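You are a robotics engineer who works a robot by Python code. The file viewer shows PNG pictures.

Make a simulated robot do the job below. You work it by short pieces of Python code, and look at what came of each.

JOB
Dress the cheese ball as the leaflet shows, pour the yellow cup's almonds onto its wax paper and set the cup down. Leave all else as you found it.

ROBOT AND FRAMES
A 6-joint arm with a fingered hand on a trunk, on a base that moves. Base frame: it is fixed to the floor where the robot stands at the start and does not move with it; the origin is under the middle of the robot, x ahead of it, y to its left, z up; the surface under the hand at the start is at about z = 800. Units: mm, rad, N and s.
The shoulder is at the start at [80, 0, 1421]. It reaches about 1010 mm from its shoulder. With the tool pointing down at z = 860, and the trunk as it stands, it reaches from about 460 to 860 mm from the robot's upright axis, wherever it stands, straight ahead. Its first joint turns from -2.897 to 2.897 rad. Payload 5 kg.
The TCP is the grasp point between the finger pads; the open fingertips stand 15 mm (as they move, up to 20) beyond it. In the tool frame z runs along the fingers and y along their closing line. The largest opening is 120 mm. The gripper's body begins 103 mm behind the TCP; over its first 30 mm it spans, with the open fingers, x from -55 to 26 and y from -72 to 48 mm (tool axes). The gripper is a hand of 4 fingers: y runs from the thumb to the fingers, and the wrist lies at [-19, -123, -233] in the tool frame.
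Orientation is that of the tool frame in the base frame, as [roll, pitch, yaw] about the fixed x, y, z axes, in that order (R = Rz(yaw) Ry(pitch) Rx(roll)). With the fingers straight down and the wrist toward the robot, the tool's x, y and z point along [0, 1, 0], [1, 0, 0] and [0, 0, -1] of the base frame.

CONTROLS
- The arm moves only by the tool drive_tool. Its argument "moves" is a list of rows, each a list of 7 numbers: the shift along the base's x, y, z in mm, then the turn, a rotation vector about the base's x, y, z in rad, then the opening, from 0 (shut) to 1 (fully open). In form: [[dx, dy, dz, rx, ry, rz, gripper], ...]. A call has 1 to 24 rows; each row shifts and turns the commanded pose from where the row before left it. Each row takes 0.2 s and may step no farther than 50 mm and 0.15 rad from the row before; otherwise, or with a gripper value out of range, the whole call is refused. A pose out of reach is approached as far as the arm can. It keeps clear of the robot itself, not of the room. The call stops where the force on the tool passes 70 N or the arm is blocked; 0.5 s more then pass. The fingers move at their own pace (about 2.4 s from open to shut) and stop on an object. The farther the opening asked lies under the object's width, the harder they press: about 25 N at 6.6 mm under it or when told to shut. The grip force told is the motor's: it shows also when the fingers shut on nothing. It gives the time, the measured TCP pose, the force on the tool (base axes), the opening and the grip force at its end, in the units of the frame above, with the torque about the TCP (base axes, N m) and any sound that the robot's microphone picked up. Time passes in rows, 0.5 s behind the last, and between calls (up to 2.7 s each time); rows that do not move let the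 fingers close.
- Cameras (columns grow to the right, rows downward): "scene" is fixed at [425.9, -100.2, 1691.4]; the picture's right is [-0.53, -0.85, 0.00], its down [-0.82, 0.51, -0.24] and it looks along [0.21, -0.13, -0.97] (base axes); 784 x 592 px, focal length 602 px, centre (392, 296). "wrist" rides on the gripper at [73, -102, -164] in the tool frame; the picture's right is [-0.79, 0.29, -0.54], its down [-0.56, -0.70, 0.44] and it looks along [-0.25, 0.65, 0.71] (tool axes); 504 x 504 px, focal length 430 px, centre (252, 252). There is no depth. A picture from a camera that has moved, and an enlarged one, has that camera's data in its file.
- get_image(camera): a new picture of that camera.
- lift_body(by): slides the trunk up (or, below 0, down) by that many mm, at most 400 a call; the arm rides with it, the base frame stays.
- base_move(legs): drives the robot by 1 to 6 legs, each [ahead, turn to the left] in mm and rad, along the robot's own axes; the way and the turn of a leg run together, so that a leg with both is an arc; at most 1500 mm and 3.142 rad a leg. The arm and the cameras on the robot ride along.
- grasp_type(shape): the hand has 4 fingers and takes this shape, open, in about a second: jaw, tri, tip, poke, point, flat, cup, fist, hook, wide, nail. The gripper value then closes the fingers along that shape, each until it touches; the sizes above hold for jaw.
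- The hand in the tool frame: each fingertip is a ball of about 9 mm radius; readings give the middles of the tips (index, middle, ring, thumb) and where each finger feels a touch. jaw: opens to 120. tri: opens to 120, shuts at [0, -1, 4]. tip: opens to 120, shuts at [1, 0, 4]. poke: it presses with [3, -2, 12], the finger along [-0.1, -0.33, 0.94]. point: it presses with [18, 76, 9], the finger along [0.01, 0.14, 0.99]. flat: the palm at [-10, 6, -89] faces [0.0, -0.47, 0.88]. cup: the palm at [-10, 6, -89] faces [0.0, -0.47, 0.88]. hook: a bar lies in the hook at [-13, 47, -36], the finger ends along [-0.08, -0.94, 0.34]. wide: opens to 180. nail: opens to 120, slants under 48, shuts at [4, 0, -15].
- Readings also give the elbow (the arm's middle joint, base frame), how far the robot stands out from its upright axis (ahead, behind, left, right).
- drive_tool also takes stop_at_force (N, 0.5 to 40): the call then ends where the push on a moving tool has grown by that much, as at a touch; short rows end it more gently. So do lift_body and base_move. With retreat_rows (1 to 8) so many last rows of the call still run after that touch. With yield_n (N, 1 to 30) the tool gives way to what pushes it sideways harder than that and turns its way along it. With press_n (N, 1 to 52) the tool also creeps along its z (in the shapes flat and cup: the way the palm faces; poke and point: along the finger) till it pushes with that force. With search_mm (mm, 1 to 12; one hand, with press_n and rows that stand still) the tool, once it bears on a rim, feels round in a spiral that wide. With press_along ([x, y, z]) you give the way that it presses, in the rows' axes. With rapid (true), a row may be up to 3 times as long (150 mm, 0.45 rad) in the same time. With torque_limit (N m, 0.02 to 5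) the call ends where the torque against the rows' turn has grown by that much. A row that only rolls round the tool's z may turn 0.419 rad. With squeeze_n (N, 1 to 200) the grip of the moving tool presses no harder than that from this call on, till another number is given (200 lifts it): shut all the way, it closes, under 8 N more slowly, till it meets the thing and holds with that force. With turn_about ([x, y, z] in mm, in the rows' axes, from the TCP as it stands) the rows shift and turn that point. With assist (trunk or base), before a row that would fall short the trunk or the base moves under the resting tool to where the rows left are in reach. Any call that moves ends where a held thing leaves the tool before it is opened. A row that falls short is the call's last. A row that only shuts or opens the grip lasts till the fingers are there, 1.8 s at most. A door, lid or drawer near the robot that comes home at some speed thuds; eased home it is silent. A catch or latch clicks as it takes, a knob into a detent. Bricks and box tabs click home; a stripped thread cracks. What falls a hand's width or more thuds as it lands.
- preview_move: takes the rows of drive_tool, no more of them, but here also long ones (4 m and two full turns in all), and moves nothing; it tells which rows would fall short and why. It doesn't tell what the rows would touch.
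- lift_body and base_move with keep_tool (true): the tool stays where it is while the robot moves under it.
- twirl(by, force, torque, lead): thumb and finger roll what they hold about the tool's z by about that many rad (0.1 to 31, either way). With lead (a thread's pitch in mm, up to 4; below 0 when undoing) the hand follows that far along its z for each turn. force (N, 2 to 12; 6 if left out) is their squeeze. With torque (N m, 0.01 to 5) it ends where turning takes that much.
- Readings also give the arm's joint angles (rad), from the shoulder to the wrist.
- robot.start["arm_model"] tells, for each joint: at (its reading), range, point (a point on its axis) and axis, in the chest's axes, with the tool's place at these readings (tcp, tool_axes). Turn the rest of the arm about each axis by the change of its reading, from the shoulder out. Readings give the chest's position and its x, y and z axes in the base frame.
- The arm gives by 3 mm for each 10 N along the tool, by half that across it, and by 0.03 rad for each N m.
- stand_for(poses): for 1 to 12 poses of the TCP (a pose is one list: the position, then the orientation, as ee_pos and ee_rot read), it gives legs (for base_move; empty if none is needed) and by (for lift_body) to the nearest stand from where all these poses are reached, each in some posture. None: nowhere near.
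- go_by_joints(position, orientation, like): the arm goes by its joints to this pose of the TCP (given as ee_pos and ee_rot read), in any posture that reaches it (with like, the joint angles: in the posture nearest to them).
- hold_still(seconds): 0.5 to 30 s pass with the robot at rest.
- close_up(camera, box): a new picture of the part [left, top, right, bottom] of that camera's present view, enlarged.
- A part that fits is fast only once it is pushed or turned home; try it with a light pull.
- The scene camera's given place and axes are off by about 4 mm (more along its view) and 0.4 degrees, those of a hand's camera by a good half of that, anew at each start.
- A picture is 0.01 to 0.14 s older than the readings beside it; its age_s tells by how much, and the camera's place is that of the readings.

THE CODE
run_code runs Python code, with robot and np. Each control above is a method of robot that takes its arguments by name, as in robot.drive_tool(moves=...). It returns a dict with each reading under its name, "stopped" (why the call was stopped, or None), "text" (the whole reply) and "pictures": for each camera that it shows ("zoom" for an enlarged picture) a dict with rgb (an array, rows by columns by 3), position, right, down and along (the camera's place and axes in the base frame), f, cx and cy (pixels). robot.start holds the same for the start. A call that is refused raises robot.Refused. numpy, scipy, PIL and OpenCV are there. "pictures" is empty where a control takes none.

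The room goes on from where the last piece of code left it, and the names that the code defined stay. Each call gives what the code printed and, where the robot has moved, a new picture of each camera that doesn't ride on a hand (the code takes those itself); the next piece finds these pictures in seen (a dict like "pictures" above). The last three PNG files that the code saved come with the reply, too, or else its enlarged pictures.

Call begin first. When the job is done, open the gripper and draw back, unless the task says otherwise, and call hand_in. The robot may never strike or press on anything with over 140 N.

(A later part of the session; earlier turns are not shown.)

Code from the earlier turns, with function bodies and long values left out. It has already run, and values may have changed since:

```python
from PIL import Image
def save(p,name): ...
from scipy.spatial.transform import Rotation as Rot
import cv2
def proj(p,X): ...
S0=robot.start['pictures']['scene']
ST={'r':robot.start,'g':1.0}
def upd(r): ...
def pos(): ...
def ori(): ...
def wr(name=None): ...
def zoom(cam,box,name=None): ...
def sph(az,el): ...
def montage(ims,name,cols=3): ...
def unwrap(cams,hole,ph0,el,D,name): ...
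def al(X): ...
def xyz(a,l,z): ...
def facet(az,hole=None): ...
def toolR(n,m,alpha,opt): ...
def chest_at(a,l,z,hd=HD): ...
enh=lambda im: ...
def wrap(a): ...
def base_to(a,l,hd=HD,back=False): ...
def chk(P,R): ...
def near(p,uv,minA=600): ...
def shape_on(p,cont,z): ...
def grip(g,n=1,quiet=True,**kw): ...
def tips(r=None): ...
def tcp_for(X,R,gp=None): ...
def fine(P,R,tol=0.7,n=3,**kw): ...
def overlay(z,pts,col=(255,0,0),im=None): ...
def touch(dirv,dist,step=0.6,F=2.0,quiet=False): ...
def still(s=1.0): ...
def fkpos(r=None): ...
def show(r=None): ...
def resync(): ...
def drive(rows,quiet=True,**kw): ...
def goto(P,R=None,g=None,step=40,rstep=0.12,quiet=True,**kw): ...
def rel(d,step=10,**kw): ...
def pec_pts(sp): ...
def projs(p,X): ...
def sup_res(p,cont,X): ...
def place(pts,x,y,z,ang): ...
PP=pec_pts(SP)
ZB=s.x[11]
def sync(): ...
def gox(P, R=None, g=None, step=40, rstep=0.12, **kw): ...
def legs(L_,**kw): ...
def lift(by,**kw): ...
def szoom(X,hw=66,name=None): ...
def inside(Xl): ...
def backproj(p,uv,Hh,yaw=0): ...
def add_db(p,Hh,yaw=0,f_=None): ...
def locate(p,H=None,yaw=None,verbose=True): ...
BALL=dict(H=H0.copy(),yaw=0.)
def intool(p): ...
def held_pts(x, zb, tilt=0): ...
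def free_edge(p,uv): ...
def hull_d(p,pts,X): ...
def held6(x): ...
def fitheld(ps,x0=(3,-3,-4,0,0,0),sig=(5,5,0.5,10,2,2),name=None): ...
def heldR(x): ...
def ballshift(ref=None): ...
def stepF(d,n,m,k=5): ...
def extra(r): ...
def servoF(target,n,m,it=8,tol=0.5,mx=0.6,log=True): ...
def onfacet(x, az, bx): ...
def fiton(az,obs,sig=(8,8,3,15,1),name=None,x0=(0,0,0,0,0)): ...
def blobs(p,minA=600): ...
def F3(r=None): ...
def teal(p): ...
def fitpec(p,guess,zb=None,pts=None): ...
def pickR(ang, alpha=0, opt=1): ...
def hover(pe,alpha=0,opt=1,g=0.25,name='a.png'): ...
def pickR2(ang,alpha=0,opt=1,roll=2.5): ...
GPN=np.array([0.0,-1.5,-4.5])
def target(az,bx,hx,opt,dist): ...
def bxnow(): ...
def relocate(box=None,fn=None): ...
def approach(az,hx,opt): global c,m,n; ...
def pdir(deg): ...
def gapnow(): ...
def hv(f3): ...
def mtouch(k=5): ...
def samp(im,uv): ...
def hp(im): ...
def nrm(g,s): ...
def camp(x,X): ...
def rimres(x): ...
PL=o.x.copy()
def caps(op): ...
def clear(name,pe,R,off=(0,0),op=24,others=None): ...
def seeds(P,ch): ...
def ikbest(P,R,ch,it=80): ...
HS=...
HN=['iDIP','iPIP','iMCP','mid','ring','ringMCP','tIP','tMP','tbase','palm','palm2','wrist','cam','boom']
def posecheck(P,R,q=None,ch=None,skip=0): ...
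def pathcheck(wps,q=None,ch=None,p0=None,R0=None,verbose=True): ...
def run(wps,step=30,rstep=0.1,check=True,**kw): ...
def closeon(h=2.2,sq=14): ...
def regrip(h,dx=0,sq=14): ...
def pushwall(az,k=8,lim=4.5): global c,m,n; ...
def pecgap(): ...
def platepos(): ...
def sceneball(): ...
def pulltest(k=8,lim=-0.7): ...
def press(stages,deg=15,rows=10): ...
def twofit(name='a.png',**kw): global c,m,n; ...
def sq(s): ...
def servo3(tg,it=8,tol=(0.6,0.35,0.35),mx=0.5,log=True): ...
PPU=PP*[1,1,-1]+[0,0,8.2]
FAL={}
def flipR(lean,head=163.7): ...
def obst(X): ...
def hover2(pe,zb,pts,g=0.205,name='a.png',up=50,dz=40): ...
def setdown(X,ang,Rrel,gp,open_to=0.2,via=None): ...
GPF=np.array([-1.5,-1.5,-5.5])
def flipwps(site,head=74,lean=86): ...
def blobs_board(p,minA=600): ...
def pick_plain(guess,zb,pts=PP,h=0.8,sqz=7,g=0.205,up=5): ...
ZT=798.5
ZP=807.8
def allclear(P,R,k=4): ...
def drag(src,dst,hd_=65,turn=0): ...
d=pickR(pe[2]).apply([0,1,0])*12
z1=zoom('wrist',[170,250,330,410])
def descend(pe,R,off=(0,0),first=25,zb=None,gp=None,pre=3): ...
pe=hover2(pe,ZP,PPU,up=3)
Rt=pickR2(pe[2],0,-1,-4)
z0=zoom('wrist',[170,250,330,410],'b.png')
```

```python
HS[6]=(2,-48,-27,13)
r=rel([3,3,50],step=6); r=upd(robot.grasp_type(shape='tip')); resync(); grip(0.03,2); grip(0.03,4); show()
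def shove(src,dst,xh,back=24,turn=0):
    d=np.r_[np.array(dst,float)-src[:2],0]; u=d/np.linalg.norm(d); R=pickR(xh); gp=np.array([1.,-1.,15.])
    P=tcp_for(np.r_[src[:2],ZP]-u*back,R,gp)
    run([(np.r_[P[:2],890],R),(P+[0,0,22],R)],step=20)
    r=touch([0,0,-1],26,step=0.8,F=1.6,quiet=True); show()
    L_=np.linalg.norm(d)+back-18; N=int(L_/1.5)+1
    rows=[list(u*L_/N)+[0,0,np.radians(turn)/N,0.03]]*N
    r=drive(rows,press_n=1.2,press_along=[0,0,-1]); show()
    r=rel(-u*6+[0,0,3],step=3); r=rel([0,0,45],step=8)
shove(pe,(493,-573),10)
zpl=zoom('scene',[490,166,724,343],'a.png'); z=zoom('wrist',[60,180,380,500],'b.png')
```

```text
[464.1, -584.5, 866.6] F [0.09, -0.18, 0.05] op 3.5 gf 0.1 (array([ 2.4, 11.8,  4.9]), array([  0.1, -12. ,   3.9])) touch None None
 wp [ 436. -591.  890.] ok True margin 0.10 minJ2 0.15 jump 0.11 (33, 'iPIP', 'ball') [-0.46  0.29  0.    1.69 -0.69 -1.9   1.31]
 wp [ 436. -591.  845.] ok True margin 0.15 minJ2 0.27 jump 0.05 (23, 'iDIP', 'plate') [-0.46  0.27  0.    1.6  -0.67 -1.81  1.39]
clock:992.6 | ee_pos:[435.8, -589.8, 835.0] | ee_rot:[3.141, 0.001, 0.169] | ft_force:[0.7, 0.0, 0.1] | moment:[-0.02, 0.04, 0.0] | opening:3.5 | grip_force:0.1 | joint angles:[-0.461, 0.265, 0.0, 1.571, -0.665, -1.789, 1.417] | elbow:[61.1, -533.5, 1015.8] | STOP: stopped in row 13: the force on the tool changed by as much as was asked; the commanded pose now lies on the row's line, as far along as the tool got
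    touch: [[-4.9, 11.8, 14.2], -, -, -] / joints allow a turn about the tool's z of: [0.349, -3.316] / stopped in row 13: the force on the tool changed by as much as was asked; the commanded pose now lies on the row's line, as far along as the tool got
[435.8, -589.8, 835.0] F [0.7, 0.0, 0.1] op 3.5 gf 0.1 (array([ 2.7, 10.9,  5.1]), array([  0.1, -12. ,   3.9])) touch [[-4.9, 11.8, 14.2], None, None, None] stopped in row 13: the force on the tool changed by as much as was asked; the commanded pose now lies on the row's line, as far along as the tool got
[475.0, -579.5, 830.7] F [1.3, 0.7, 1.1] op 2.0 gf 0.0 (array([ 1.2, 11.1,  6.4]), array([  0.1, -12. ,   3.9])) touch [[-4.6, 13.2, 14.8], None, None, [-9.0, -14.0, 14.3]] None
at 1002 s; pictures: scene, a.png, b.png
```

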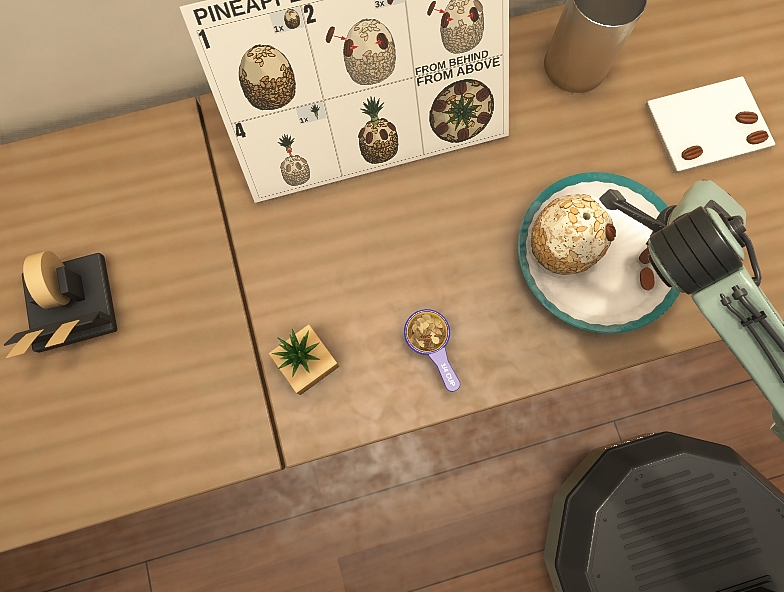

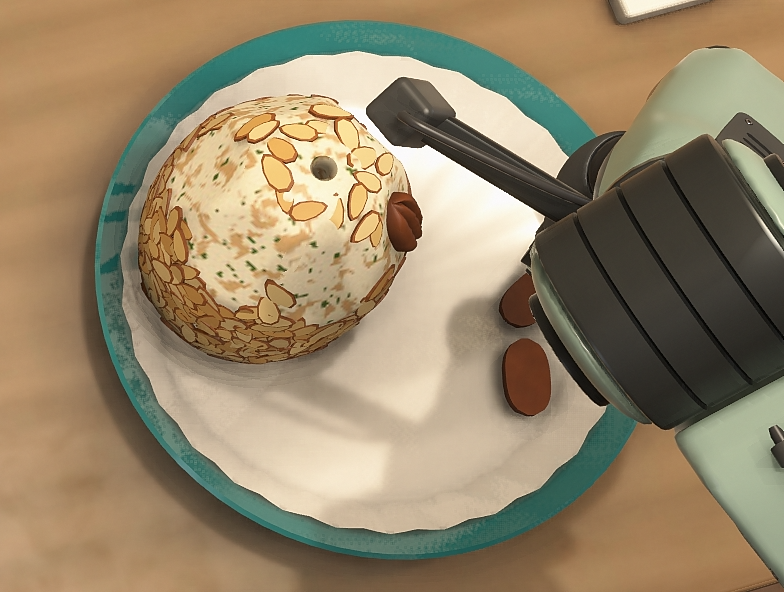

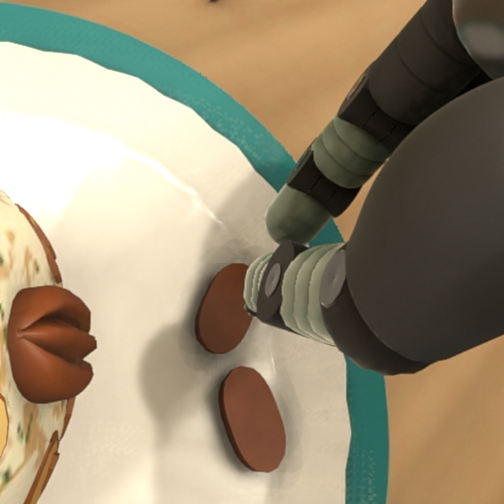

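```python
import inspect
print(pos(), ori())
```

```text
[ 467.8 -581.5  878.4] Rotation.from_matrix(array([[ 0.986,  0.168,  0.002],
                            [ 0.168, -0.986, -0.   ],
                            [ 0.002,  0.001, -1.   ]]))
at 1002 s; pictures: none, as the robot has not moved
```

```python
z=szoom(np.array([502,-520,830]),170,'a.png')
w=wr('b.png') if 'name' in inspect.signature(wr).parameters else wr()
```

```text
at 1002 s; pictures: a.png, b.png
```

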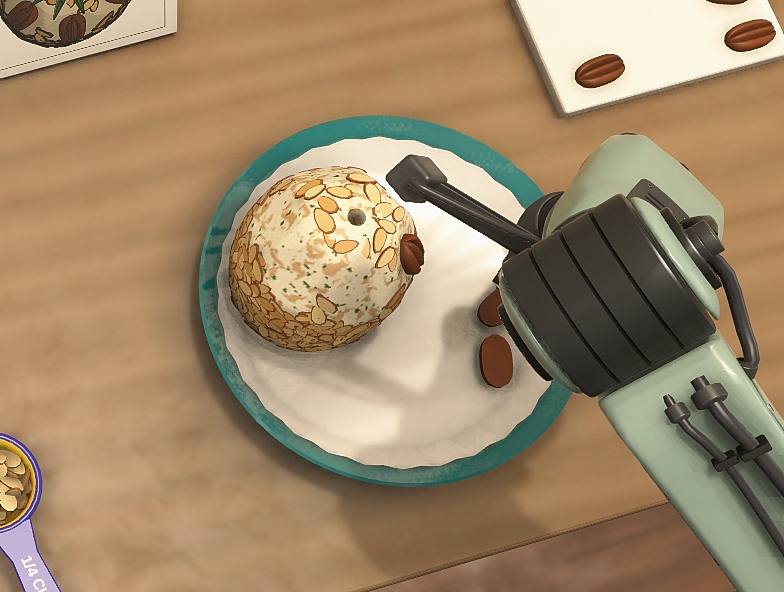

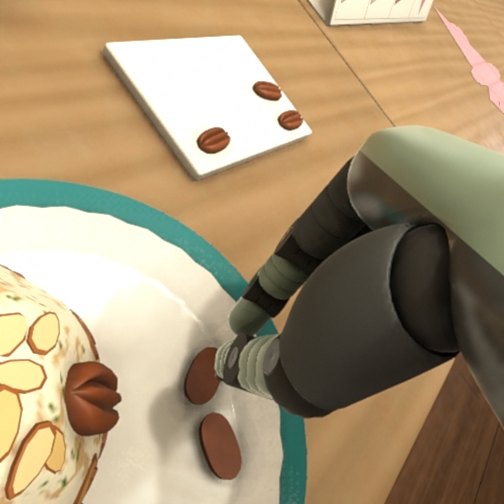

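```python
p=robot.get_image(camera='scene')['pictures']['scene']; save(p,'a.png')
X=xyz(950,-80,ZT); print(proj(S0,X))
z=szoom(X,130,'b.png')
```

```text
[369.577 120.3  ]
at 1002 s; pictures: a.png, b.png
```

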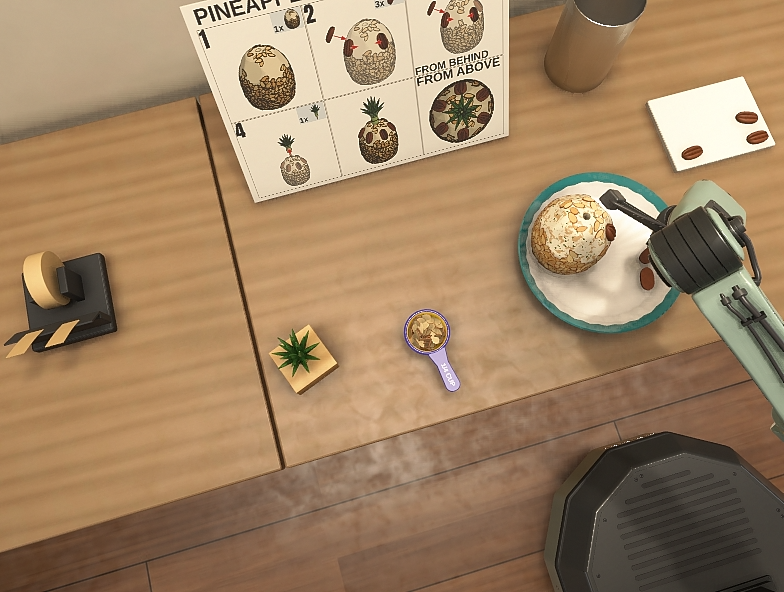

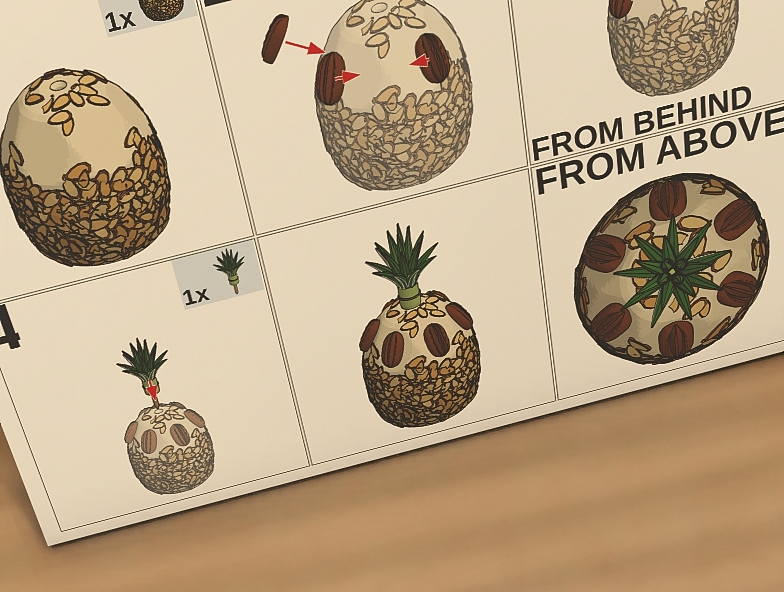

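```python
for a,b in zip(HN,HS): print(a,b)
print(GPN,GPF,PL,BALL,FAL if 'FAL' in globals() else None, PP.min(0),PP.max(0))
print(ST['r']['text'])
```

```text
iDIP [  3.  45. -25.  12.]
iPIP [  5.  55. -55.  14.]
iMCP [  0.  35. -95.  22.]
mid [-14.  25. -42.  14.]
ring [-37.  28. -44.  13.]
ringMCP [-35.  35. -85.  20.]
tIP [  2. -48. -27.  13.]
tMP [  0. -50. -60.  18.]
tbase [  -5.  -50. -100.   28.]
palm [ -15.  -10. -130.   45.]
palm2 [ -17.  -60. -170.   45.]
wrist [ -19. -123. -233.   62.]
cam [  73. -102. -164.   28.]
boom [  35. -105. -190.   15.]
[ 0.  -1.5 -4.5] [-1.5 -1.5 -5.5] [ 502.7   -519.6    835.362  126.176] {'H': array([ 543.5, -483. ,  934. ]), 'yaw': np.float64(-2.7213851520299963)} {'F1': array([ 510.411, -583.013,   71.413]), 'F2': array([ 452.807, -584.468,   95.688]), 'F3': array([ 431.651, -556.03 ,  146.511])} [-17.521  -9.844   0.   ] [17.521  9.844  8.193]
clock: 1001.7
ee_pos: [467.8, -581.5, 878.4]
ee_rot: [3.141, -0.002, 0.169]
ft_force: [-0.7, -0.9, -0.1]
moment: [0.04, 0.02, -0.01]
opening: 2.0
grip_force: 0.1
shape: tip
fingertips: [[1.9, 11.4, 6.3], [-12.1, -4.6, -56.2], [-33.0, -7.9, -66.2], [0.1, -12.0, 3.9]]
joint angles: [-0.466, 0.368, 0.0, 1.546, -0.677, -1.854, 1.372]
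elbow: [102.1, -524.3, 1031.7]
joints allow a turn about the tool's z of: [0.349, -3.142]
trunk travel left (down, up): [-678.0, 162.0]
robot x, y, heading: [-153.0, -535.7, -0.279]
stands out: [658.0, 296.0, 338.0, 338.0]
chest position: [-155.0, -537.7, 1398.8]
chest axes: [[0.9613, -0.2754, 0.0001], [0.2754, 0.9613, -0.0001], [0.0, 0.0001, 1.0]]
at 1002 s; pictures: none, as the robot has not moved
```

```python
for az_,r_ in [(236,76),(236,62),(236,55),(236,48),(223,50),(207,80),(207,55),(207,48),(250,55),(190,55)]:
    X=PL[:2]+r_*sph(az_,0)[:2]; out=[]
    for ang in [20,43,60,80,98,120,146]:
        R=pickR2(ang,6,-1,1.5); P=tcp_for(np.r_[X,ZP],R,GPF); b=posecheck(P,R); out.append('%d:%d %s-%s'%(ang,*b))
    print(az_,r_,X.round(),' | '.join(out))
```

```text
236 76 [ 460. -583.] 20:-6 iDIP-plate | 43:-4 ring-plate | 60:-1 ring-plate | 80:-4 tIP-plate | 98:-10 tIP-plate | 120:-12 tIP-plate | 146:-10 tIP-plate
236 62 [ 468. -571.] 20:2 iDIP-plate | 43:4 ring-plate | 60:6 tIP-plate | 80:3 tIP-plate | 98:-2 tIP-plate | 120:-6 tIP-plate | 146:-9 iPIP-ball
236 55 [ 472. -565.] 20:6 iDIP-plate | 43:6 tIP-plate | 60:6 tIP-plate | 80:6 tIP-plate | 98:2 tIP-plate | 120:-12 iPIP-ball | 146:-16 iPIP-ball
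236 48 [ 476. -559.] 20:6 tIP-plate | 43:6 tIP-plate | 60:6 tIP-plate | 80:6 tIP-plate | 98:-2 iPIP-ball | 120:-19 iPIP-ball | 146:-23 iPIP-ball
223 50 [ 466. -554.] 20:6 tIP-plate | 43:6 tIP-plate | 60:6 tIP-plate | 80:6 tIP-plate | 98:-5 iPIP-ball | 120:-19 iPIP-ball | 146:-18 iPIP-ball
207 80 [ 431. -556.] 20:-5 ring-plate | 43:-3 tIP-plate | 60:-9 tIP-plate | 80:-11 tIP-plate | 98:-11 tIP-plate | 120:-13 tIP-plate | 146:-10 tIP-plate
207 55 [ 454. -545.] 20:6 tIP-plate | 43:6 tIP-plate | 60:5 tIP-plate | 80:0 tIP-plate | 98:-8 iPIP-ball | 120:-17 iPIP-ball | 146:-10 ringMCP-ball
207 48 [ 460. -541.] 20:6 tIP-plate | 43:6 tIP-plate | 60:6 tIP-plate | 80:2 iPIP-ball | 98:-14 iPIP-ball | 120:-24 iPIP-ball | 146:-16 ringMCP-ball
250 55 [ 484. -571.] 20:3 iDIP-plate | 43:6 tIP-plate | 60:6 tIP-plate | 80:6 tIP-plate | 98:6 tIP-plate | 120:-10 iPIP-ball | 146:-20 iPIP-ball
190 55 [ 449. -529.] 20:6 tIP-plate | 43:5 tIP-plate | 60:1 tIP-plate | 80:-3 iPIP-ball | 98:-16 iPIP-ball | 120:-20 iPIP-ball | 146:-19 ringMCP-ball
at 1002 s; pictures: none, as the robot has not moved
```

```python
def padR(ang):  # tool y along pecan axis, tips levelled
    return pickR(ang-90)*Rot.from_euler('x',-5.5,degrees=True)
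R=padR(98); print([R.apply(t).round(1) for t in ([1.9,11.4,6.3],[0.1,-12,3.9])])
gpT=np.array([1,-0.3,5.1])
P=tcp_for([460,-583,ZP+8.2+9],R,gpT)
print(pathcheck([(P+[0,0,40],R),(P+[0,0,8],R)]))
```

```text
[array([  3.5, -11.6,  -5.2]), array([-1.5, 11.5, -5. ])]
 wp [ 459. -583.  870.] ok True margin 0.16 minJ2 0.35 jump 0.10 (33, 'tIP', 'ball') [-0.51  0.35  0.    1.52 -0.77 -1.85  1.44]
 wp [ 459. -583.  838.] ok True margin 0.19 minJ2 0.34 jump 0.04 (24, 'iDIP', 'plate') [-0.51  0.34  0.    1.44 -0.76 -1.78  1.5 ]
True
at 1002 s; pictures: none, as the robot has not moved
```

```python
run([(P+[0,0,40],R),(P+[0,0,8],R)],step=12); r=still(0.5); show()
z=zoom('wrist',[130,230,370,470],'a.png')
im=z['rgb'].copy()
for X in place(PPU,460,-583,ZP,98)[::7]:
    u,v=proj(z,X); 
    if 0<=u<im.shape[1] and 0<=v<im.shape[0]: im[int(v),int(u)]=(0,255,0)
Image.fromarray(im).save('a.png')
```

```text
wp [ 459. -583.  870.] ok True margin 0.16 minJ2 0.35 jump 0.10 (33, 'tIP', 'ball') [-0.51  0.35  0.    1.52 -0.77 -1.85  1.44]
 wp [ 459. -583.  838.] ok True margin 0.19 minJ2 0.34 jump 0.04 (24, 'iDIP', 'plate') [-0.51  0.34  0.    1.44 -0.76 -1.78  1.5 ]
[458.6, -582.6, 837.0] F [0.24, -0.23, -0.37] op 1.8 gf 0.2 (array([ 1.9, 11.4,  6.3]), array([  0.1, -12. ,   3.9])) touch None None
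at 1004 s; pictures: scene, a.png
```

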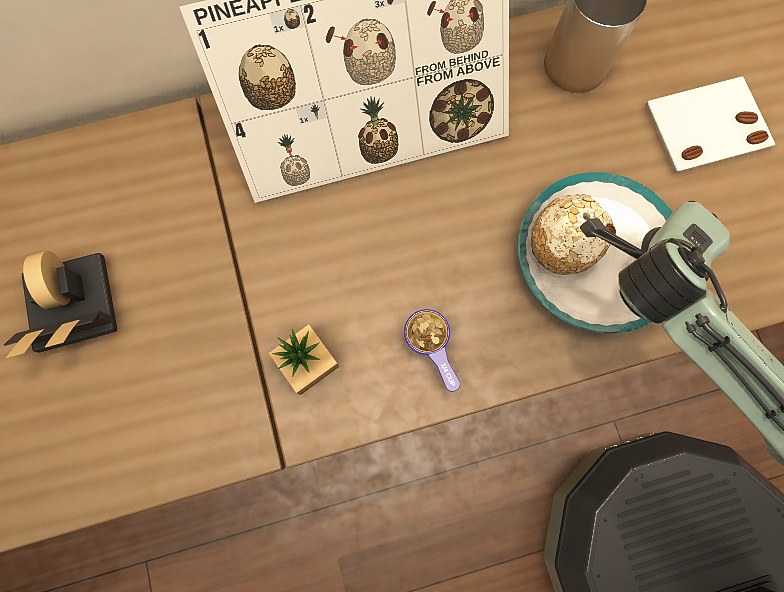

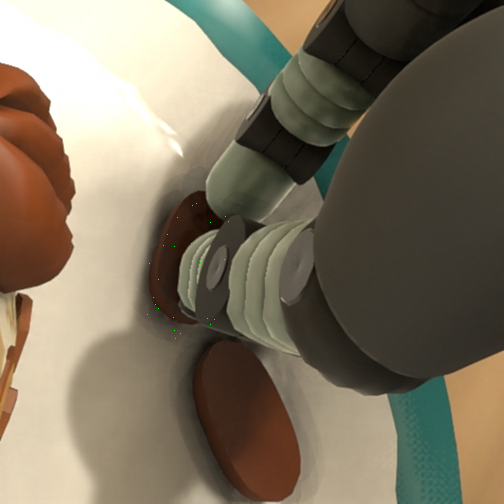

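```python
r=rel([0.3,-1.5,0],step=2)
r=touch([0,0,-1],14,step=0.5,F=2.0,quiet=True); r=still(0.5); show()
d=np.array([474-460,-563+584.5,0.]); N=20
rows=[[0,0,0,0,0,0,0.03]]*3+[list(d/N)+[0,0,np.radians(-33)/N,0.03]]*N
r=drive(rows,press_n=3,press_along=[0,0,-1]); show()
z1=zoom('wrist',[130,230,370,470])
r=rel([0,0,16],step=4); r=still(0.5)
z2=zoom('wrist',[130,230,370,470]); Image.fromarray(np.hstack([z1['rgb'],z2['rgb']])).save('a.png')
```

```text
clock:1007.0 | ee_pos:[459.6, -584.0, 833.4] | ee_rot:[3.043, 0.004, 0.147] | ft_force:[0.2, -1.1, 0.3] | moment:[0.01, 0.01, -0.03] | opening:1.9 | grip_force:0.1 | joint angles:[-0.508, 0.335, 0.0, 1.426, -0.757, -1.768, 1.497] | elbow:[89.4, -522.0, 1025.2] | STOP: stopped in row 11: the force on the tool changed by as much as was asked; the commanded pose now lies on the row's line, as far along as the tool got
    touch: [-, -, -, [3.7, -16.6, 15.5]] / joints allow a turn about the tool's z of: [0.524, -3.84] / stopped in row 11: the force on the tool changed by as much as was asked; the commanded pose now lies on the row's line, as far along as the tool got
[459.7, -584.0, 833.4] F [0.26, -0.64, 0.42] op 1.9 gf 0.0 (array([ 1.9, 11.4,  6.3]), array([  0.1, -12. ,   3.9])) touch [None, None, None, [4.2, -15.9, 16.0]] None
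[472.8, -563.1, 831.1] F [-3.0, -2.1, 4.0] op 0.0 gf 0.0 (array([1.6, 9.8, 6.3]), array([ -1.2, -11.7,   4.2])) touch [[-6.3, 12.1, 15.6], None, None, [9.9, -48.0, -72.7]] None
clock:1013.5 | ee_pos:[472.9, -563.6, 837.7] | ee_rot:[3.05, 0.007, -0.436] | ft_force:[-1.6, -1.1, -0.7] | moment:[0.11, -0.14, 0.07] | opening:1.5 | grip_force:0.0 | joint angles:[-0.501, 0.627, 0.0, 0.962, -0.625, -2.012, 2.077] | elbow:[184.1, -499.6, 1089.9] | STOP: None
    touch: [-, -, -, [9.0, -47.8, -66.0]] / out of reach, approached as far as the arm can: row 3 (row 3: joint 5 at its end (1 is at the shoulder); short by 3.0 mm and 0.0 rad) / joints allow a turn about the tool's z of: [0.0, -4.538]
at 1014 s; pictures: scene, a.png
```

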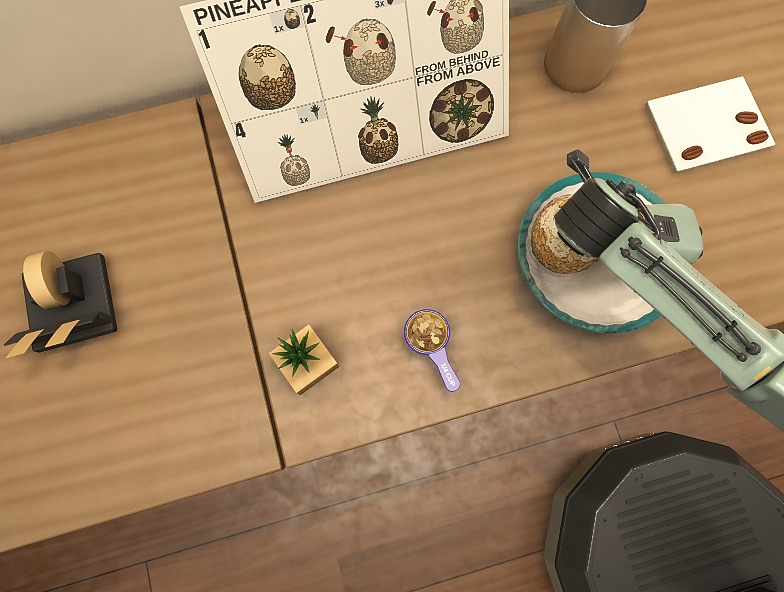

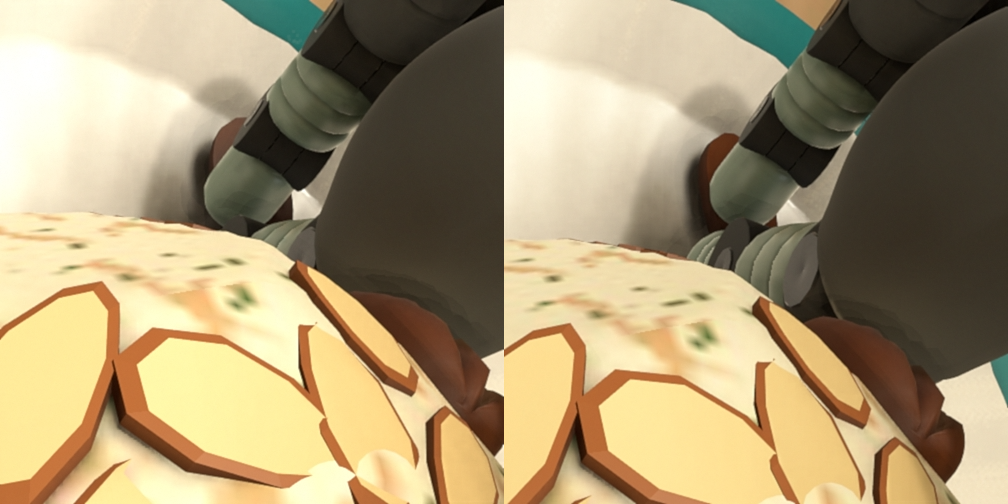

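```python
print(pos()+ori().apply([9,-48,-66]), facet(223.7+BALL['yaw'],BALL['H']))
u=sph(221,8)
r=drive([list(u*1.5)+[0,0,0,0.03]]*6); r=still(0.5); show()
r=drive([list(u*3)+[0,0,0.02,0.03]]*6); r=still(0.5); show()
z=wr('a.png')
```

```text
[ 504.283 -519.183  899.269] (array([ 513.599, -508.973,  906.   ]), array([-0.654, -0.568,  0.5  ]), array([0.377, 0.328, 0.866]))
clock:1015.0 | ee_pos:[471.8, -566.2, 837.1] | ee_rot:[3.049, 0.006, -0.436] | ft_force:[0.3, 0.1, 0.3] | moment:[0.02, -0.02, 0.02] | opening:2.9 | grip_force:0.0 | joint angles:[-0.496, 0.621, 0.0, 0.969, -0.63, -2.012, 2.07] | elbow:[185.3, -497.9, 1090.8] | STOP: None
    out of reach, approached as far as the arm can: row 5 (row 5: joint 5 at its end (1 is at the shoulder); short by 3.0 mm and 0.0 rad) / joints allow a turn about the tool's z of: [0.0, -4.538]
[471.8, -566.3, 837.1] F [-0.36, 0.05, 0.11] op 2.7 gf 0.2 (array([ 2.1, 11.1,  5.7]), array([ -0.2, -12.1,   3.7])) touch None None
[457.9, -576.8, 840.2] F [0.16, 0.27, -0.05] op 2.7 gf 0.0 (array([ 2.1, 11.1,  5.7]), array([ -0.2, -12.1,   3.7])) touch None None
at 1018 s; pictures: scene, a.png
```

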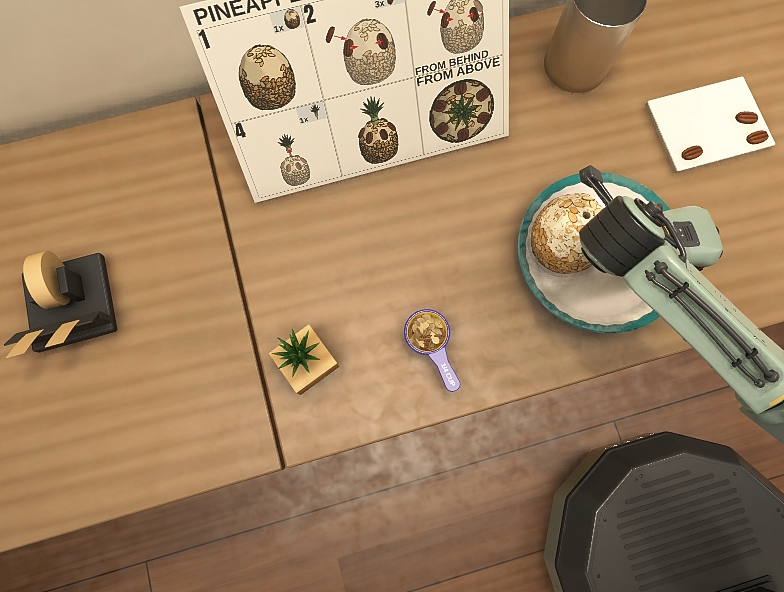

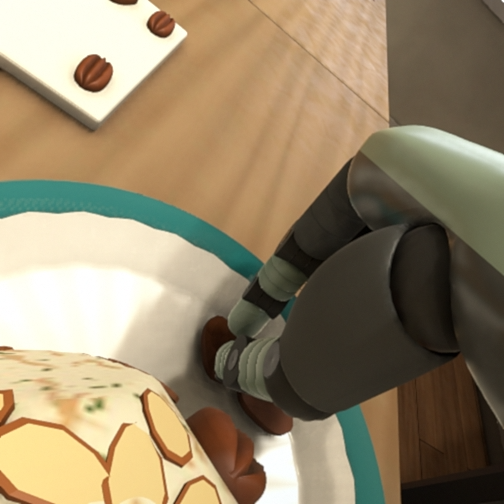

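```python
resync()
run([(np.array([452,-584,850.]),padR(98)),(np.array([445,-600,890.]),pickR(20))],step=10,rstep=0.06); r=still(0.5)
w=wr(); z=szoom(np.array([490,-540,850]),90); Image.fromarray(np.hstack([cv2.resize(w['rgb'],(592,592)),z['rgb']])).save('a.png')
```

```text
wp [ 452. -584.  850.] ok True margin 0.03 minJ2 0.32 jump 0.09 (12, 'tMP', 'ball') [-0.51  0.32  0.    1.49 -0.77 -1.81  1.47]
 wp [ 445. -600.  890.] ok True margin 0.20 minJ2 0.26 jump 0.11 (45, 'iDIP', 'plate') [-0.43  0.26  0.    1.74 -0.65 -1.8   1.15]
at 1022 s; pictures: scene, a.png
```

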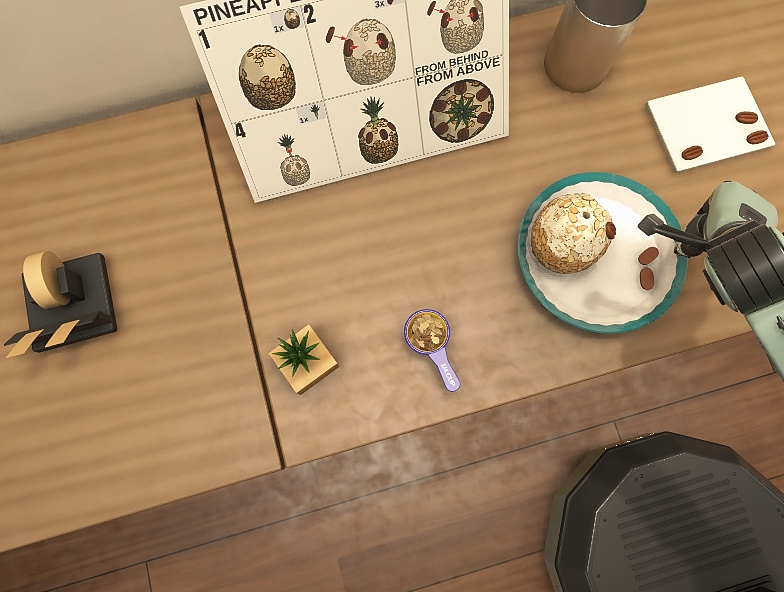

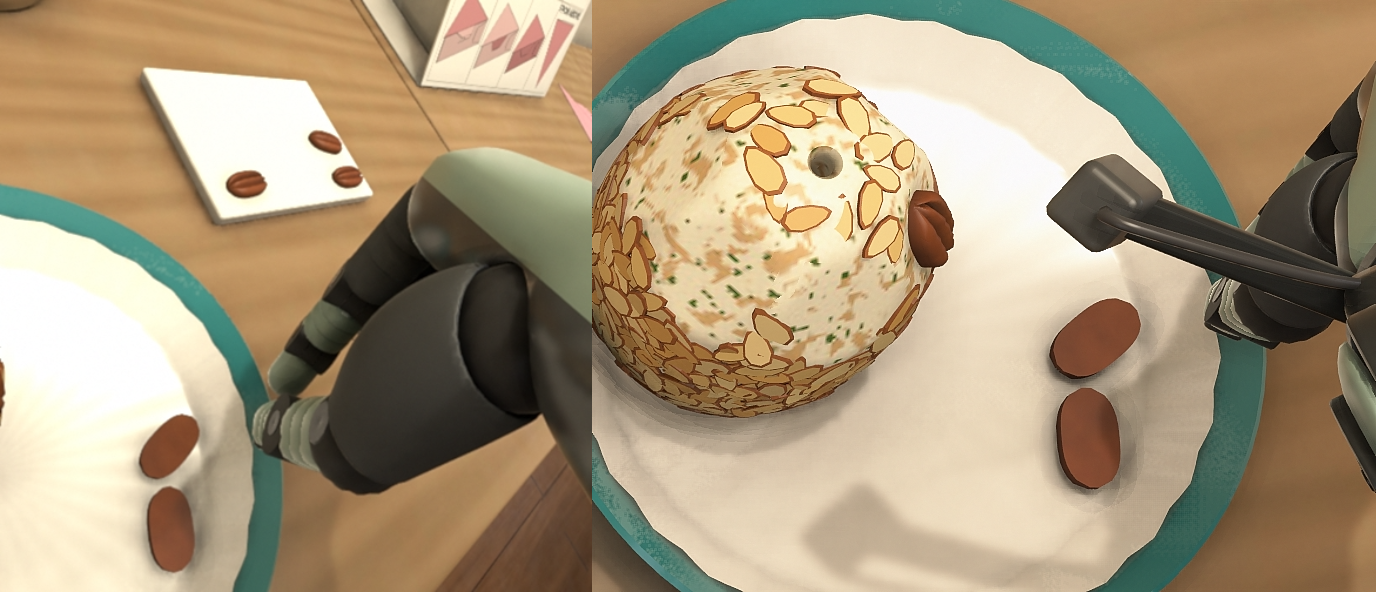

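```python
z=zoom('wrist',[70,310,264,504],'a.png')
for k,g in [('F2',[460,-583,98]),('F3',[432,-556,146])]:
    pe,e=fitpec(z,np.array(g,float),ZP,PPU); print(k,pe,e,'r',np.linalg.norm(pe[:2]-PL[:2])); FAL[k]=pe
r=grip(0.215); r=still(0.5); show(); print(r['fingertips'])
```

```text
F2 [ 460.291 -584.103   96.532] 0.1068742669205886 r 77.19585349068915
F3 [ 432.938 -559.876  146.416] 0.1423298911813554 r 80.55377592674918
[445.1, -599.2, 890.2] F [-0.18, -0.26, 0.17] op 23.6 gf 0.1 (array([ 1.6, 21.2,  5.1]), array([  0.2, -22.7,   2.1])) touch None None
[[1.6, 21.2, 5.1], [-12.1, -4.6, -56.2], [-33.0, -7.9, -66.2], [0.2, -22.7, 2.1]]
at 1023 s; pictures: scene, a.png
```

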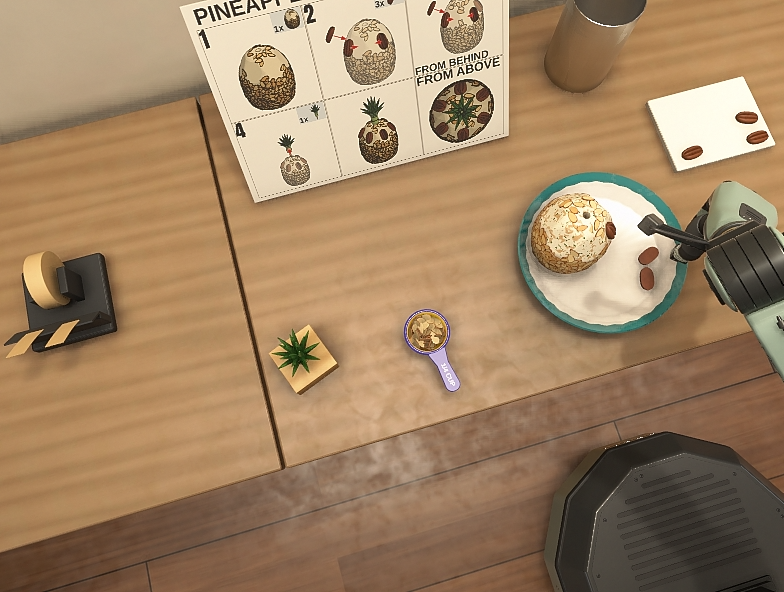

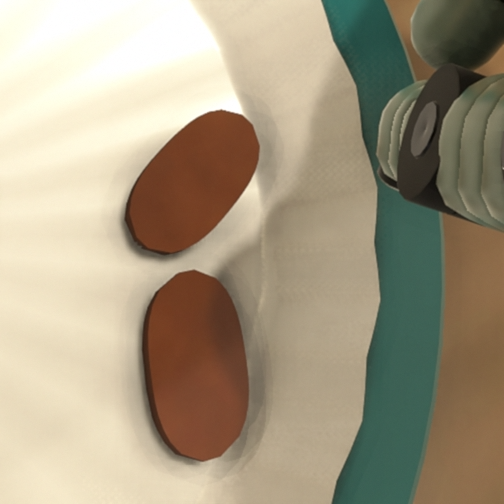

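```python
gpT=np.array([0.9,-0.75,3.6])
def tipR(ang,roll=3): return pickR(ang)*Rot.from_euler('x',-roll,degrees=True)
pe=FAL['F2']; R=tipR(pe[2]); X=np.r_[pe[:2],ZP+9]+sph(pe[2],0)*1.5
P=tcp_for(X,R,gpT)
print([ (P+R.apply(t)).round(1) for t in ([1.6,21.2,5.1],[0.2,-22.7,2.1])])
print(pathcheck([(np.r_[P[:2],890],R),(P+[0,0,16],R),(P,R)]))
```

```text
[array([ 481.9, -579.4,  816.5]), array([ 438.3, -585.8,  817.1])]
 wp [ 461. -583.  890.] ok True margin 0.26 minJ2 0.11 jump 0.11 (38, 'iDIP', 'ball') [-0.14  0.13  0.    1.9   0.17 -1.35 -0.23]
 wp [ 461. -583.  836.] ok True margin 0.70 minJ2 0.09 jump 0.05 (16, 'tIP', 'plate') [-0.14  0.09  0.    1.79  0.18 -1.2  -0.26]
 wp [ 461. -583.  820.] ok True margin 0.82 minJ2 0.09 jump 0.05 (3, 'tIP', 'plate') [-0.14  0.09  0.    1.75  0.18 -1.16 -0.27]
True
at 1023 s; pictures: none, as the robot has not moved
```

```python
run([(np.r_[P[:2],890],R),(P+[0,0,14],R)],step=15,rstep=0.08); r=gox(P+[0,0,12],R,step=2); r=still(0.5); show()
z1=zoom('wrist',[150,250,350,450])
r=touch([0,0,-1],17,step=0.6,F=2.0,quiet=True); r=still(0.5); show()
z2=zoom('wrist',[150,250,350,450]); Image.fromarray(np.hstack([z1['rgb'],z2['rgb']])).save('a.png')
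```

```text
wp [ 461. -583.  890.] ok True margin 0.26 minJ2 0.11 jump 0.11 (38, 'iDIP', 'ball') [-0.14  0.13  0.    1.9   0.17 -1.35 -0.23]
 wp [ 461. -583.  834.] ok True margin 0.70 minJ2 0.09 jump 0.05 (14, 'tIP', 'plate') [-0.14  0.09  0.    1.78  0.18 -1.2  -0.26]
[460.1, -583.2, 832.8] F [-0.1, -0.19, -0.12] op 23.3 gf 0.1 (array([ 1.6, 21.2,  5.1]), array([  0.2, -22.7,   2.1])) touch None None
clock:1032.9 | ee_pos:[461.8, -582.4, 825.7] | ee_rot:[3.092, 0.002, 1.686] | ft_force:[0.8, 0.2, 0.3] | moment:[0.02, 0.0, -0.01] | opening:24.7 | grip_force:0.1 | joint angles:[-0.136, 0.089, 0.0, 1.756, 0.176, -1.171, -0.269] | elbow:[-6.0, -570.4, 997.4] | STOP: stopped in row 17: the force on the tool changed by as much as was asked; the commanded pose now lies on the row's line, as far along as the tool got
    touch: [-, -, -, [-6.6, -26.3, 12.2]] / joints allow a turn about the tool's z of: [2.094, -2.443] / stopped in row 17: the force on the tool changed by as much as was asked; the commanded pose now lies on the row's line, as far along as the tool got
[461.8, -582.3, 826.0] F [1.53, 0.75, 0.93] op 23.7 gf 0.1 (array([ 1.6, 21.2,  5.1]), array([  0.5, -22.4,   3.6])) touch [None, None, None, [-6.6, -26.1, 13.0]] None
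at 1033 s; pictures: scene, a.png
```

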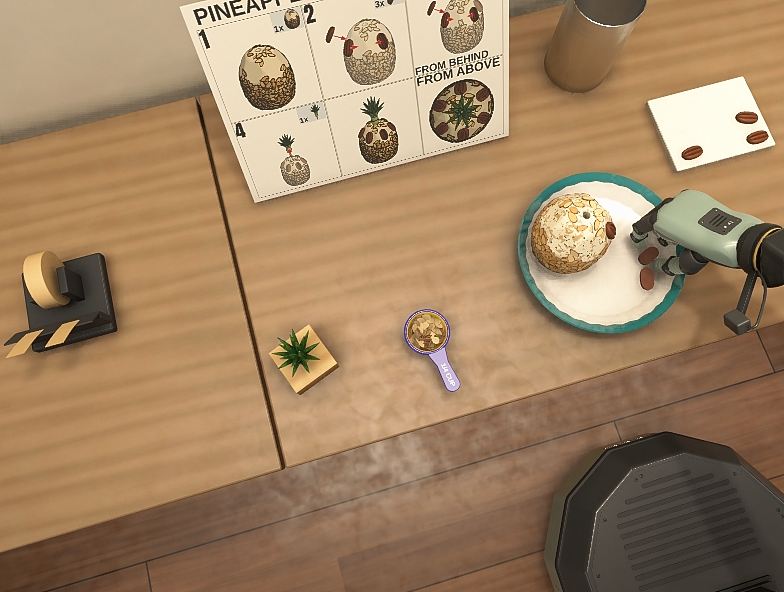

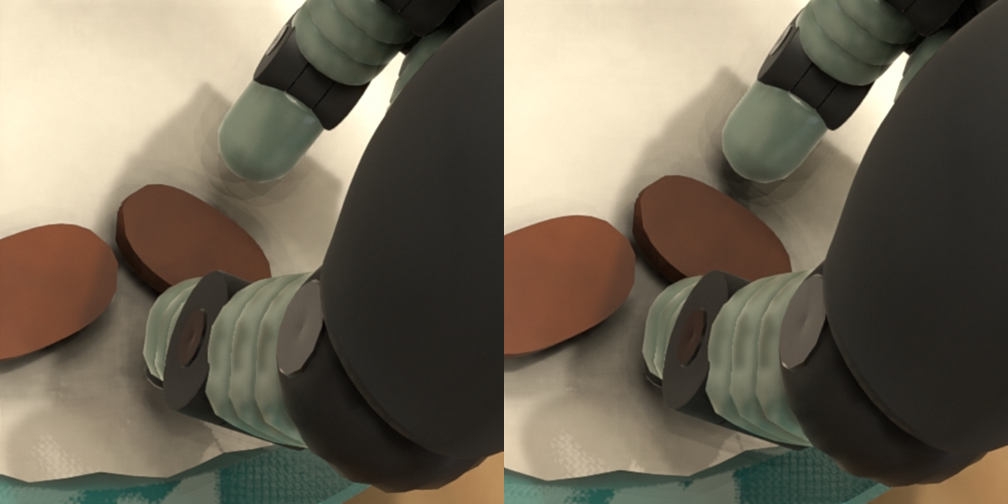

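```python
u=sph(72,0)
r=drive([list(u*1.0+[0,0,-0.7])+[0,0,0,0.215]]*8+[[0,0,0,0,0,0,0.215]]*4,press_n=1.5,press_along=[0,0,-1]); r=still(0.5); show()
z2=zoom('wrist',[150,250,350,450],'a.png')
```

```text
[462.7, -575.5, 825.4] F [-1.16, 0.65, 2.4] op 23.8 gf 0.1 (array([ 1.6, 21.2,  5.1]), array([  0.5, -22.4,   3.6])) touch [None, None, None, [5.4, -26.6, 15.5]] None
at 1037 s; pictures: scene, a.png
```

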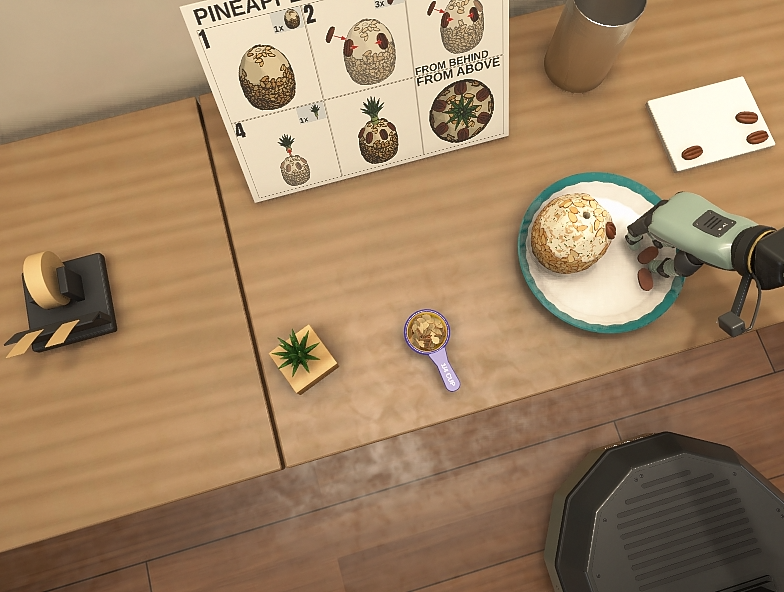

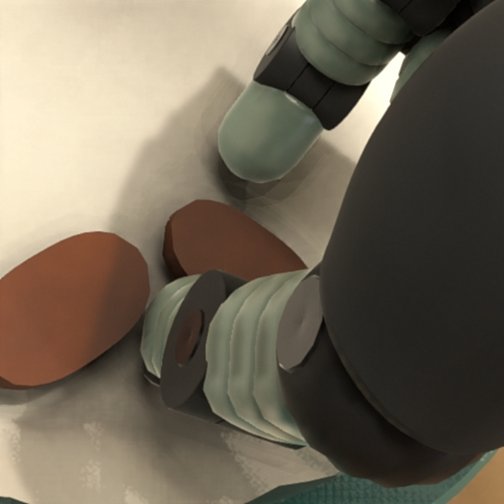

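```python
u=-sph(96.5,0)*4+sph(6.5,0)*0.5
r=drive([list(u/4+[0,0,0.15])+[0,0,0,0.215]]*4); r=still(0.5); show()
r=drive([[0,0,0,0,0,0,0.0]]*8,squeeze_n=3); r=still(0.5); show()
z2=zoom('wrist',[150,250,350,450],'a.png')
```

```text
[463.6, -578.7, 824.2] F [0.06, -0.46, 1.32] op 24.3 gf 0.2 (array([ 1.6, 21.2,  5.1]), array([  0.1, -23.3,   2.9])) touch [None, None, None, [3.7, -27.1, 14.8]] None
[463.6, -578.5, 824.2] F [-0.35, -0.11, 1.64] op 12.3 gf 2.6 (array([ 1.7, 13.7,  5. ]), array([  0. , -18.1,   4.4])) touch [[2.5, 8.2, 9.1], None, None, [0.6, -11.3, 6.9]] None
at 1041 s; pictures: scene, a.png
```

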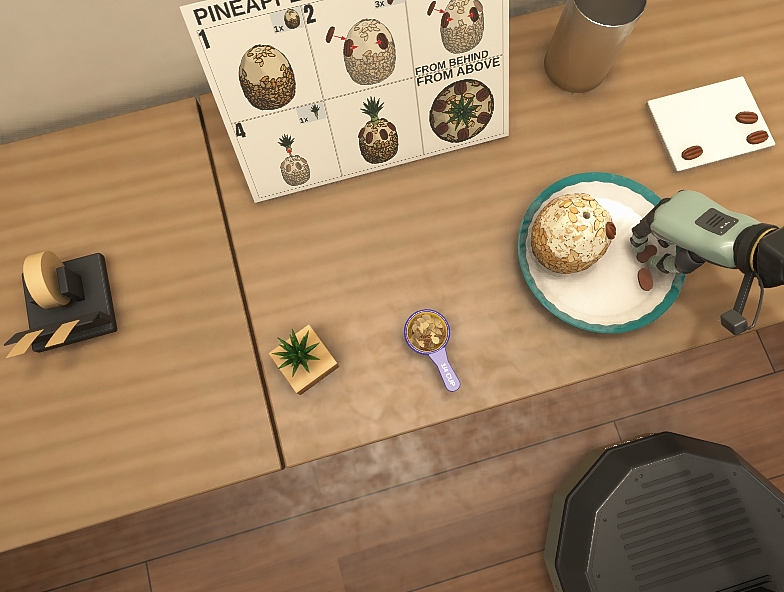

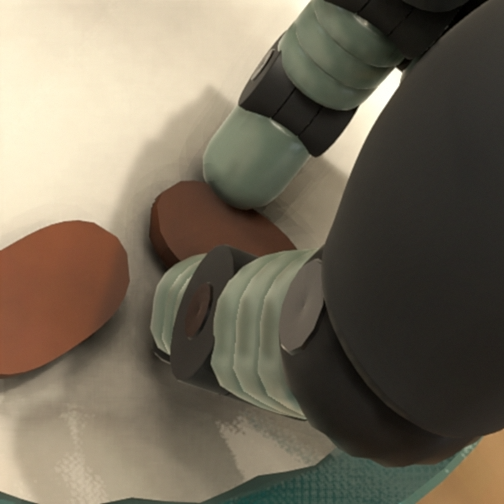

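```python
tgt=np.array([484,-570,ST['C'][2]+1.5]); print(pathcheck([(tgt,tipR(90))]))
r=rel([0,0,1.5],step=0.5); r=goto(tgt,tipR(90),step=2,rstep=0.02,stop_at_force=3); r=still(0.5); show()
z1=zoom('wrist',[150,250,350,450])
r=rel([0,0,6],step=1.5); r=still(1); show()
z2=zoom('wrist',[150,250,350,450]); Image.fromarray(np.hstack([z1['rgb'],z2['rgb']])).save('a.png')
```

```text
wp [ 484. -570.  827.] ok True margin 0.83 minJ2 0.11 jump 0.10 (11, 'iPIP', 'ball') [-0.21  0.13  0.    1.71  0.05 -1.14 -0.07]
True
clock:1043.6 | ee_pos:[469.6, -575.8, 826.2] | ee_rot:[3.085, -0.003, 1.64] | ft_force:[-1.0, 0.4, 2.2] | moment:[0.0, 0.02, 0.01] | opening:8.3 | grip_force:2.9 | joint angles:[-0.168, 0.103, 0.0, 1.742, 0.131, -1.154, -0.19] | elbow:[1.2, -568.2, 998.0] | STOP: stopped in row 6: the force on the tool changed by as much as was asked; the commanded pose now lies on the row's line, as far along as the tool got
    touch: [[1.4, 6.0, 11.3], -, -, [-0.6, -6.5, 7.3]] / joints allow a turn about the tool's z of: [2.269, -2.793] / stopped in row 6: the force on the tool changed by as much as was asked; the commanded pose now lies on the row's line, as far along as the tool got
[469.6, -575.8, 826.2] F [0.29, 0.19, 2.77] op 8.3 gf 2.9 (array([ 3.1, 10.5,  5.3]), array([ -0.7, -15.6,   2.7])) touch [[1.4, 7.1, 11.2], None, None, [0.5, -7.1, 7.3]] None
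[469.2, -577.1, 832.8] F [0.15, 0.03, -0.24] op 8.3 gf 2.6 (array([ 2. , 10.1,  5.3]), array([ -0.7, -15.6,   2.7])) touch [[-3.7, 8.9, 12.9], None, None, [0.8, -6.0, 7.8]] None
at 1046 s; pictures: scene, a.png
```

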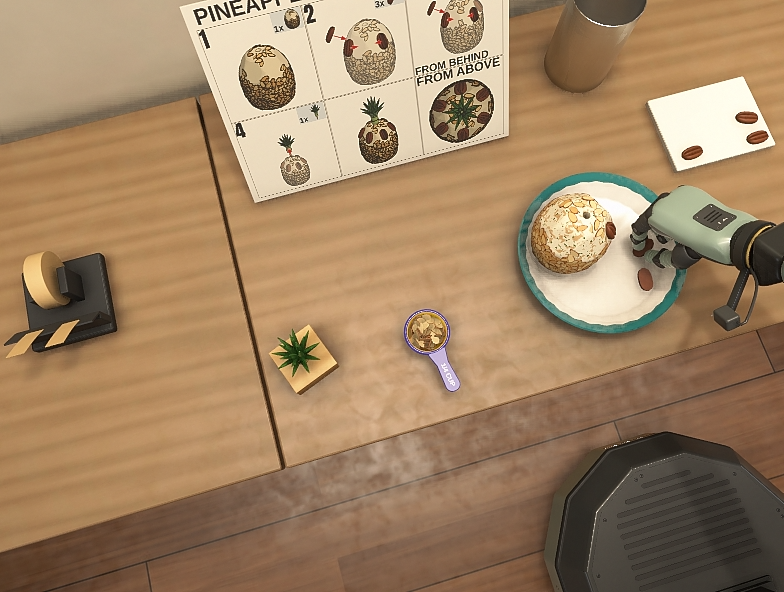

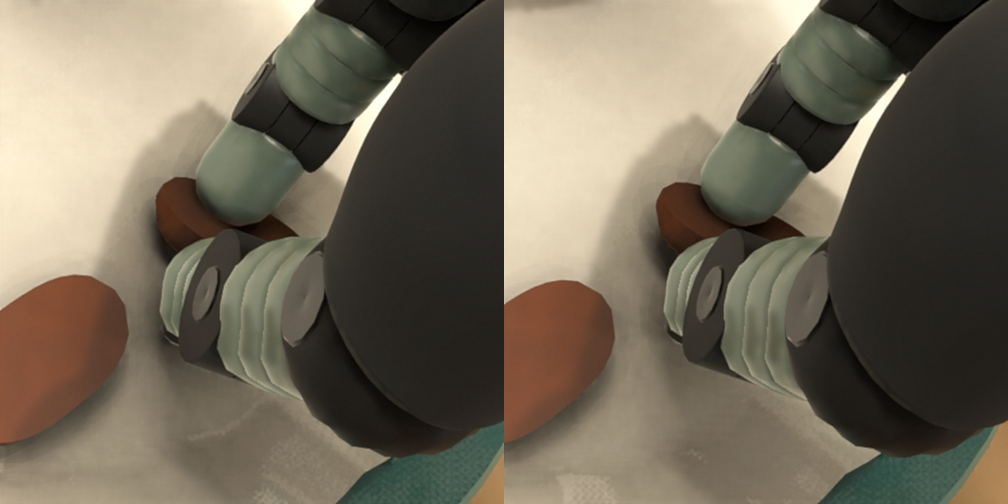

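```python
r=goto(np.array([484,-570,831.5]),tipR(88),step=2,rstep=0.02,stop_at_force=3); r=still(0.5); show()
z1=zoom('wrist',[150,250,350,450])
r=touch([0,0,-1],8,step=0.5,F=1.2,quiet=True); show()
r=drive([[0,0,0,0,0,0,0.215]]*4); r=rel([0,0,16],step=4)
r=goto(np.array([455,-590,885.]),tipR(88),step=12); r=still(0.5)
z2=zoom('wrist',[90,230,330,470]); Image.fromarray(np.hstack([z1['rgb'],z2['rgb']])).save('a.png')
```

```text
[483.9, -569.8, 829.8] F [0.18, -0.13, -0.13] op 8.3 gf 3.1 (array([ 2. , 10.1,  5.3]), array([ -0.7, -15.6,   2.7])) touch [[-2.8, 10.8, 13.4], None, None, [0.1, -6.8, 6.4]] None
clock:1051.0 | ee_pos:[482.8, -569.3, 828.2] | ee_rot:[3.093, -0.002, 1.535] | ft_force:[-0.3, -0.6, 0.6] | moment:[-0.01, 0.01, -0.03] | opening:6.9 | grip_force:2.9 | joint angles:[-0.218, 0.127, 0.0, 1.717, 0.019, -1.15, -0.026] | elbow:[10.5, -564.6, 1002.2] | STOP: stopped in row 8: the force on the tool changed by as much as was asked; the commanded pose now lies on the row's line, as far along as the tool got
    touch: [[-2.5, 8.9, 12.8], -, -, [-1.3, -7.1, 7.1]] / joints allow a turn about the tool's z of: [2.793, -2.967] / stopped in row 8: the force on the tool changed by as much as was asked; the commanded pose now lies on the row's line, as far along as the tool got
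[482.8, -569.3, 828.2] F [-0.3, -0.6, 0.6] op 6.9 gf 2.9 (array([ 2. , 10.1,  5.3]), array([ -0.8, -15.4,   3.7])) touch [[-2.5, 8.9, 12.8], None, None, [-1.3, -7.1, 7.1]] stopped in row 8: the force on the tool changed by as much as was asked; the commanded pose now lies on the row's line, as far along as the tool got
at 1056 s; pictures: scene, a.png
```

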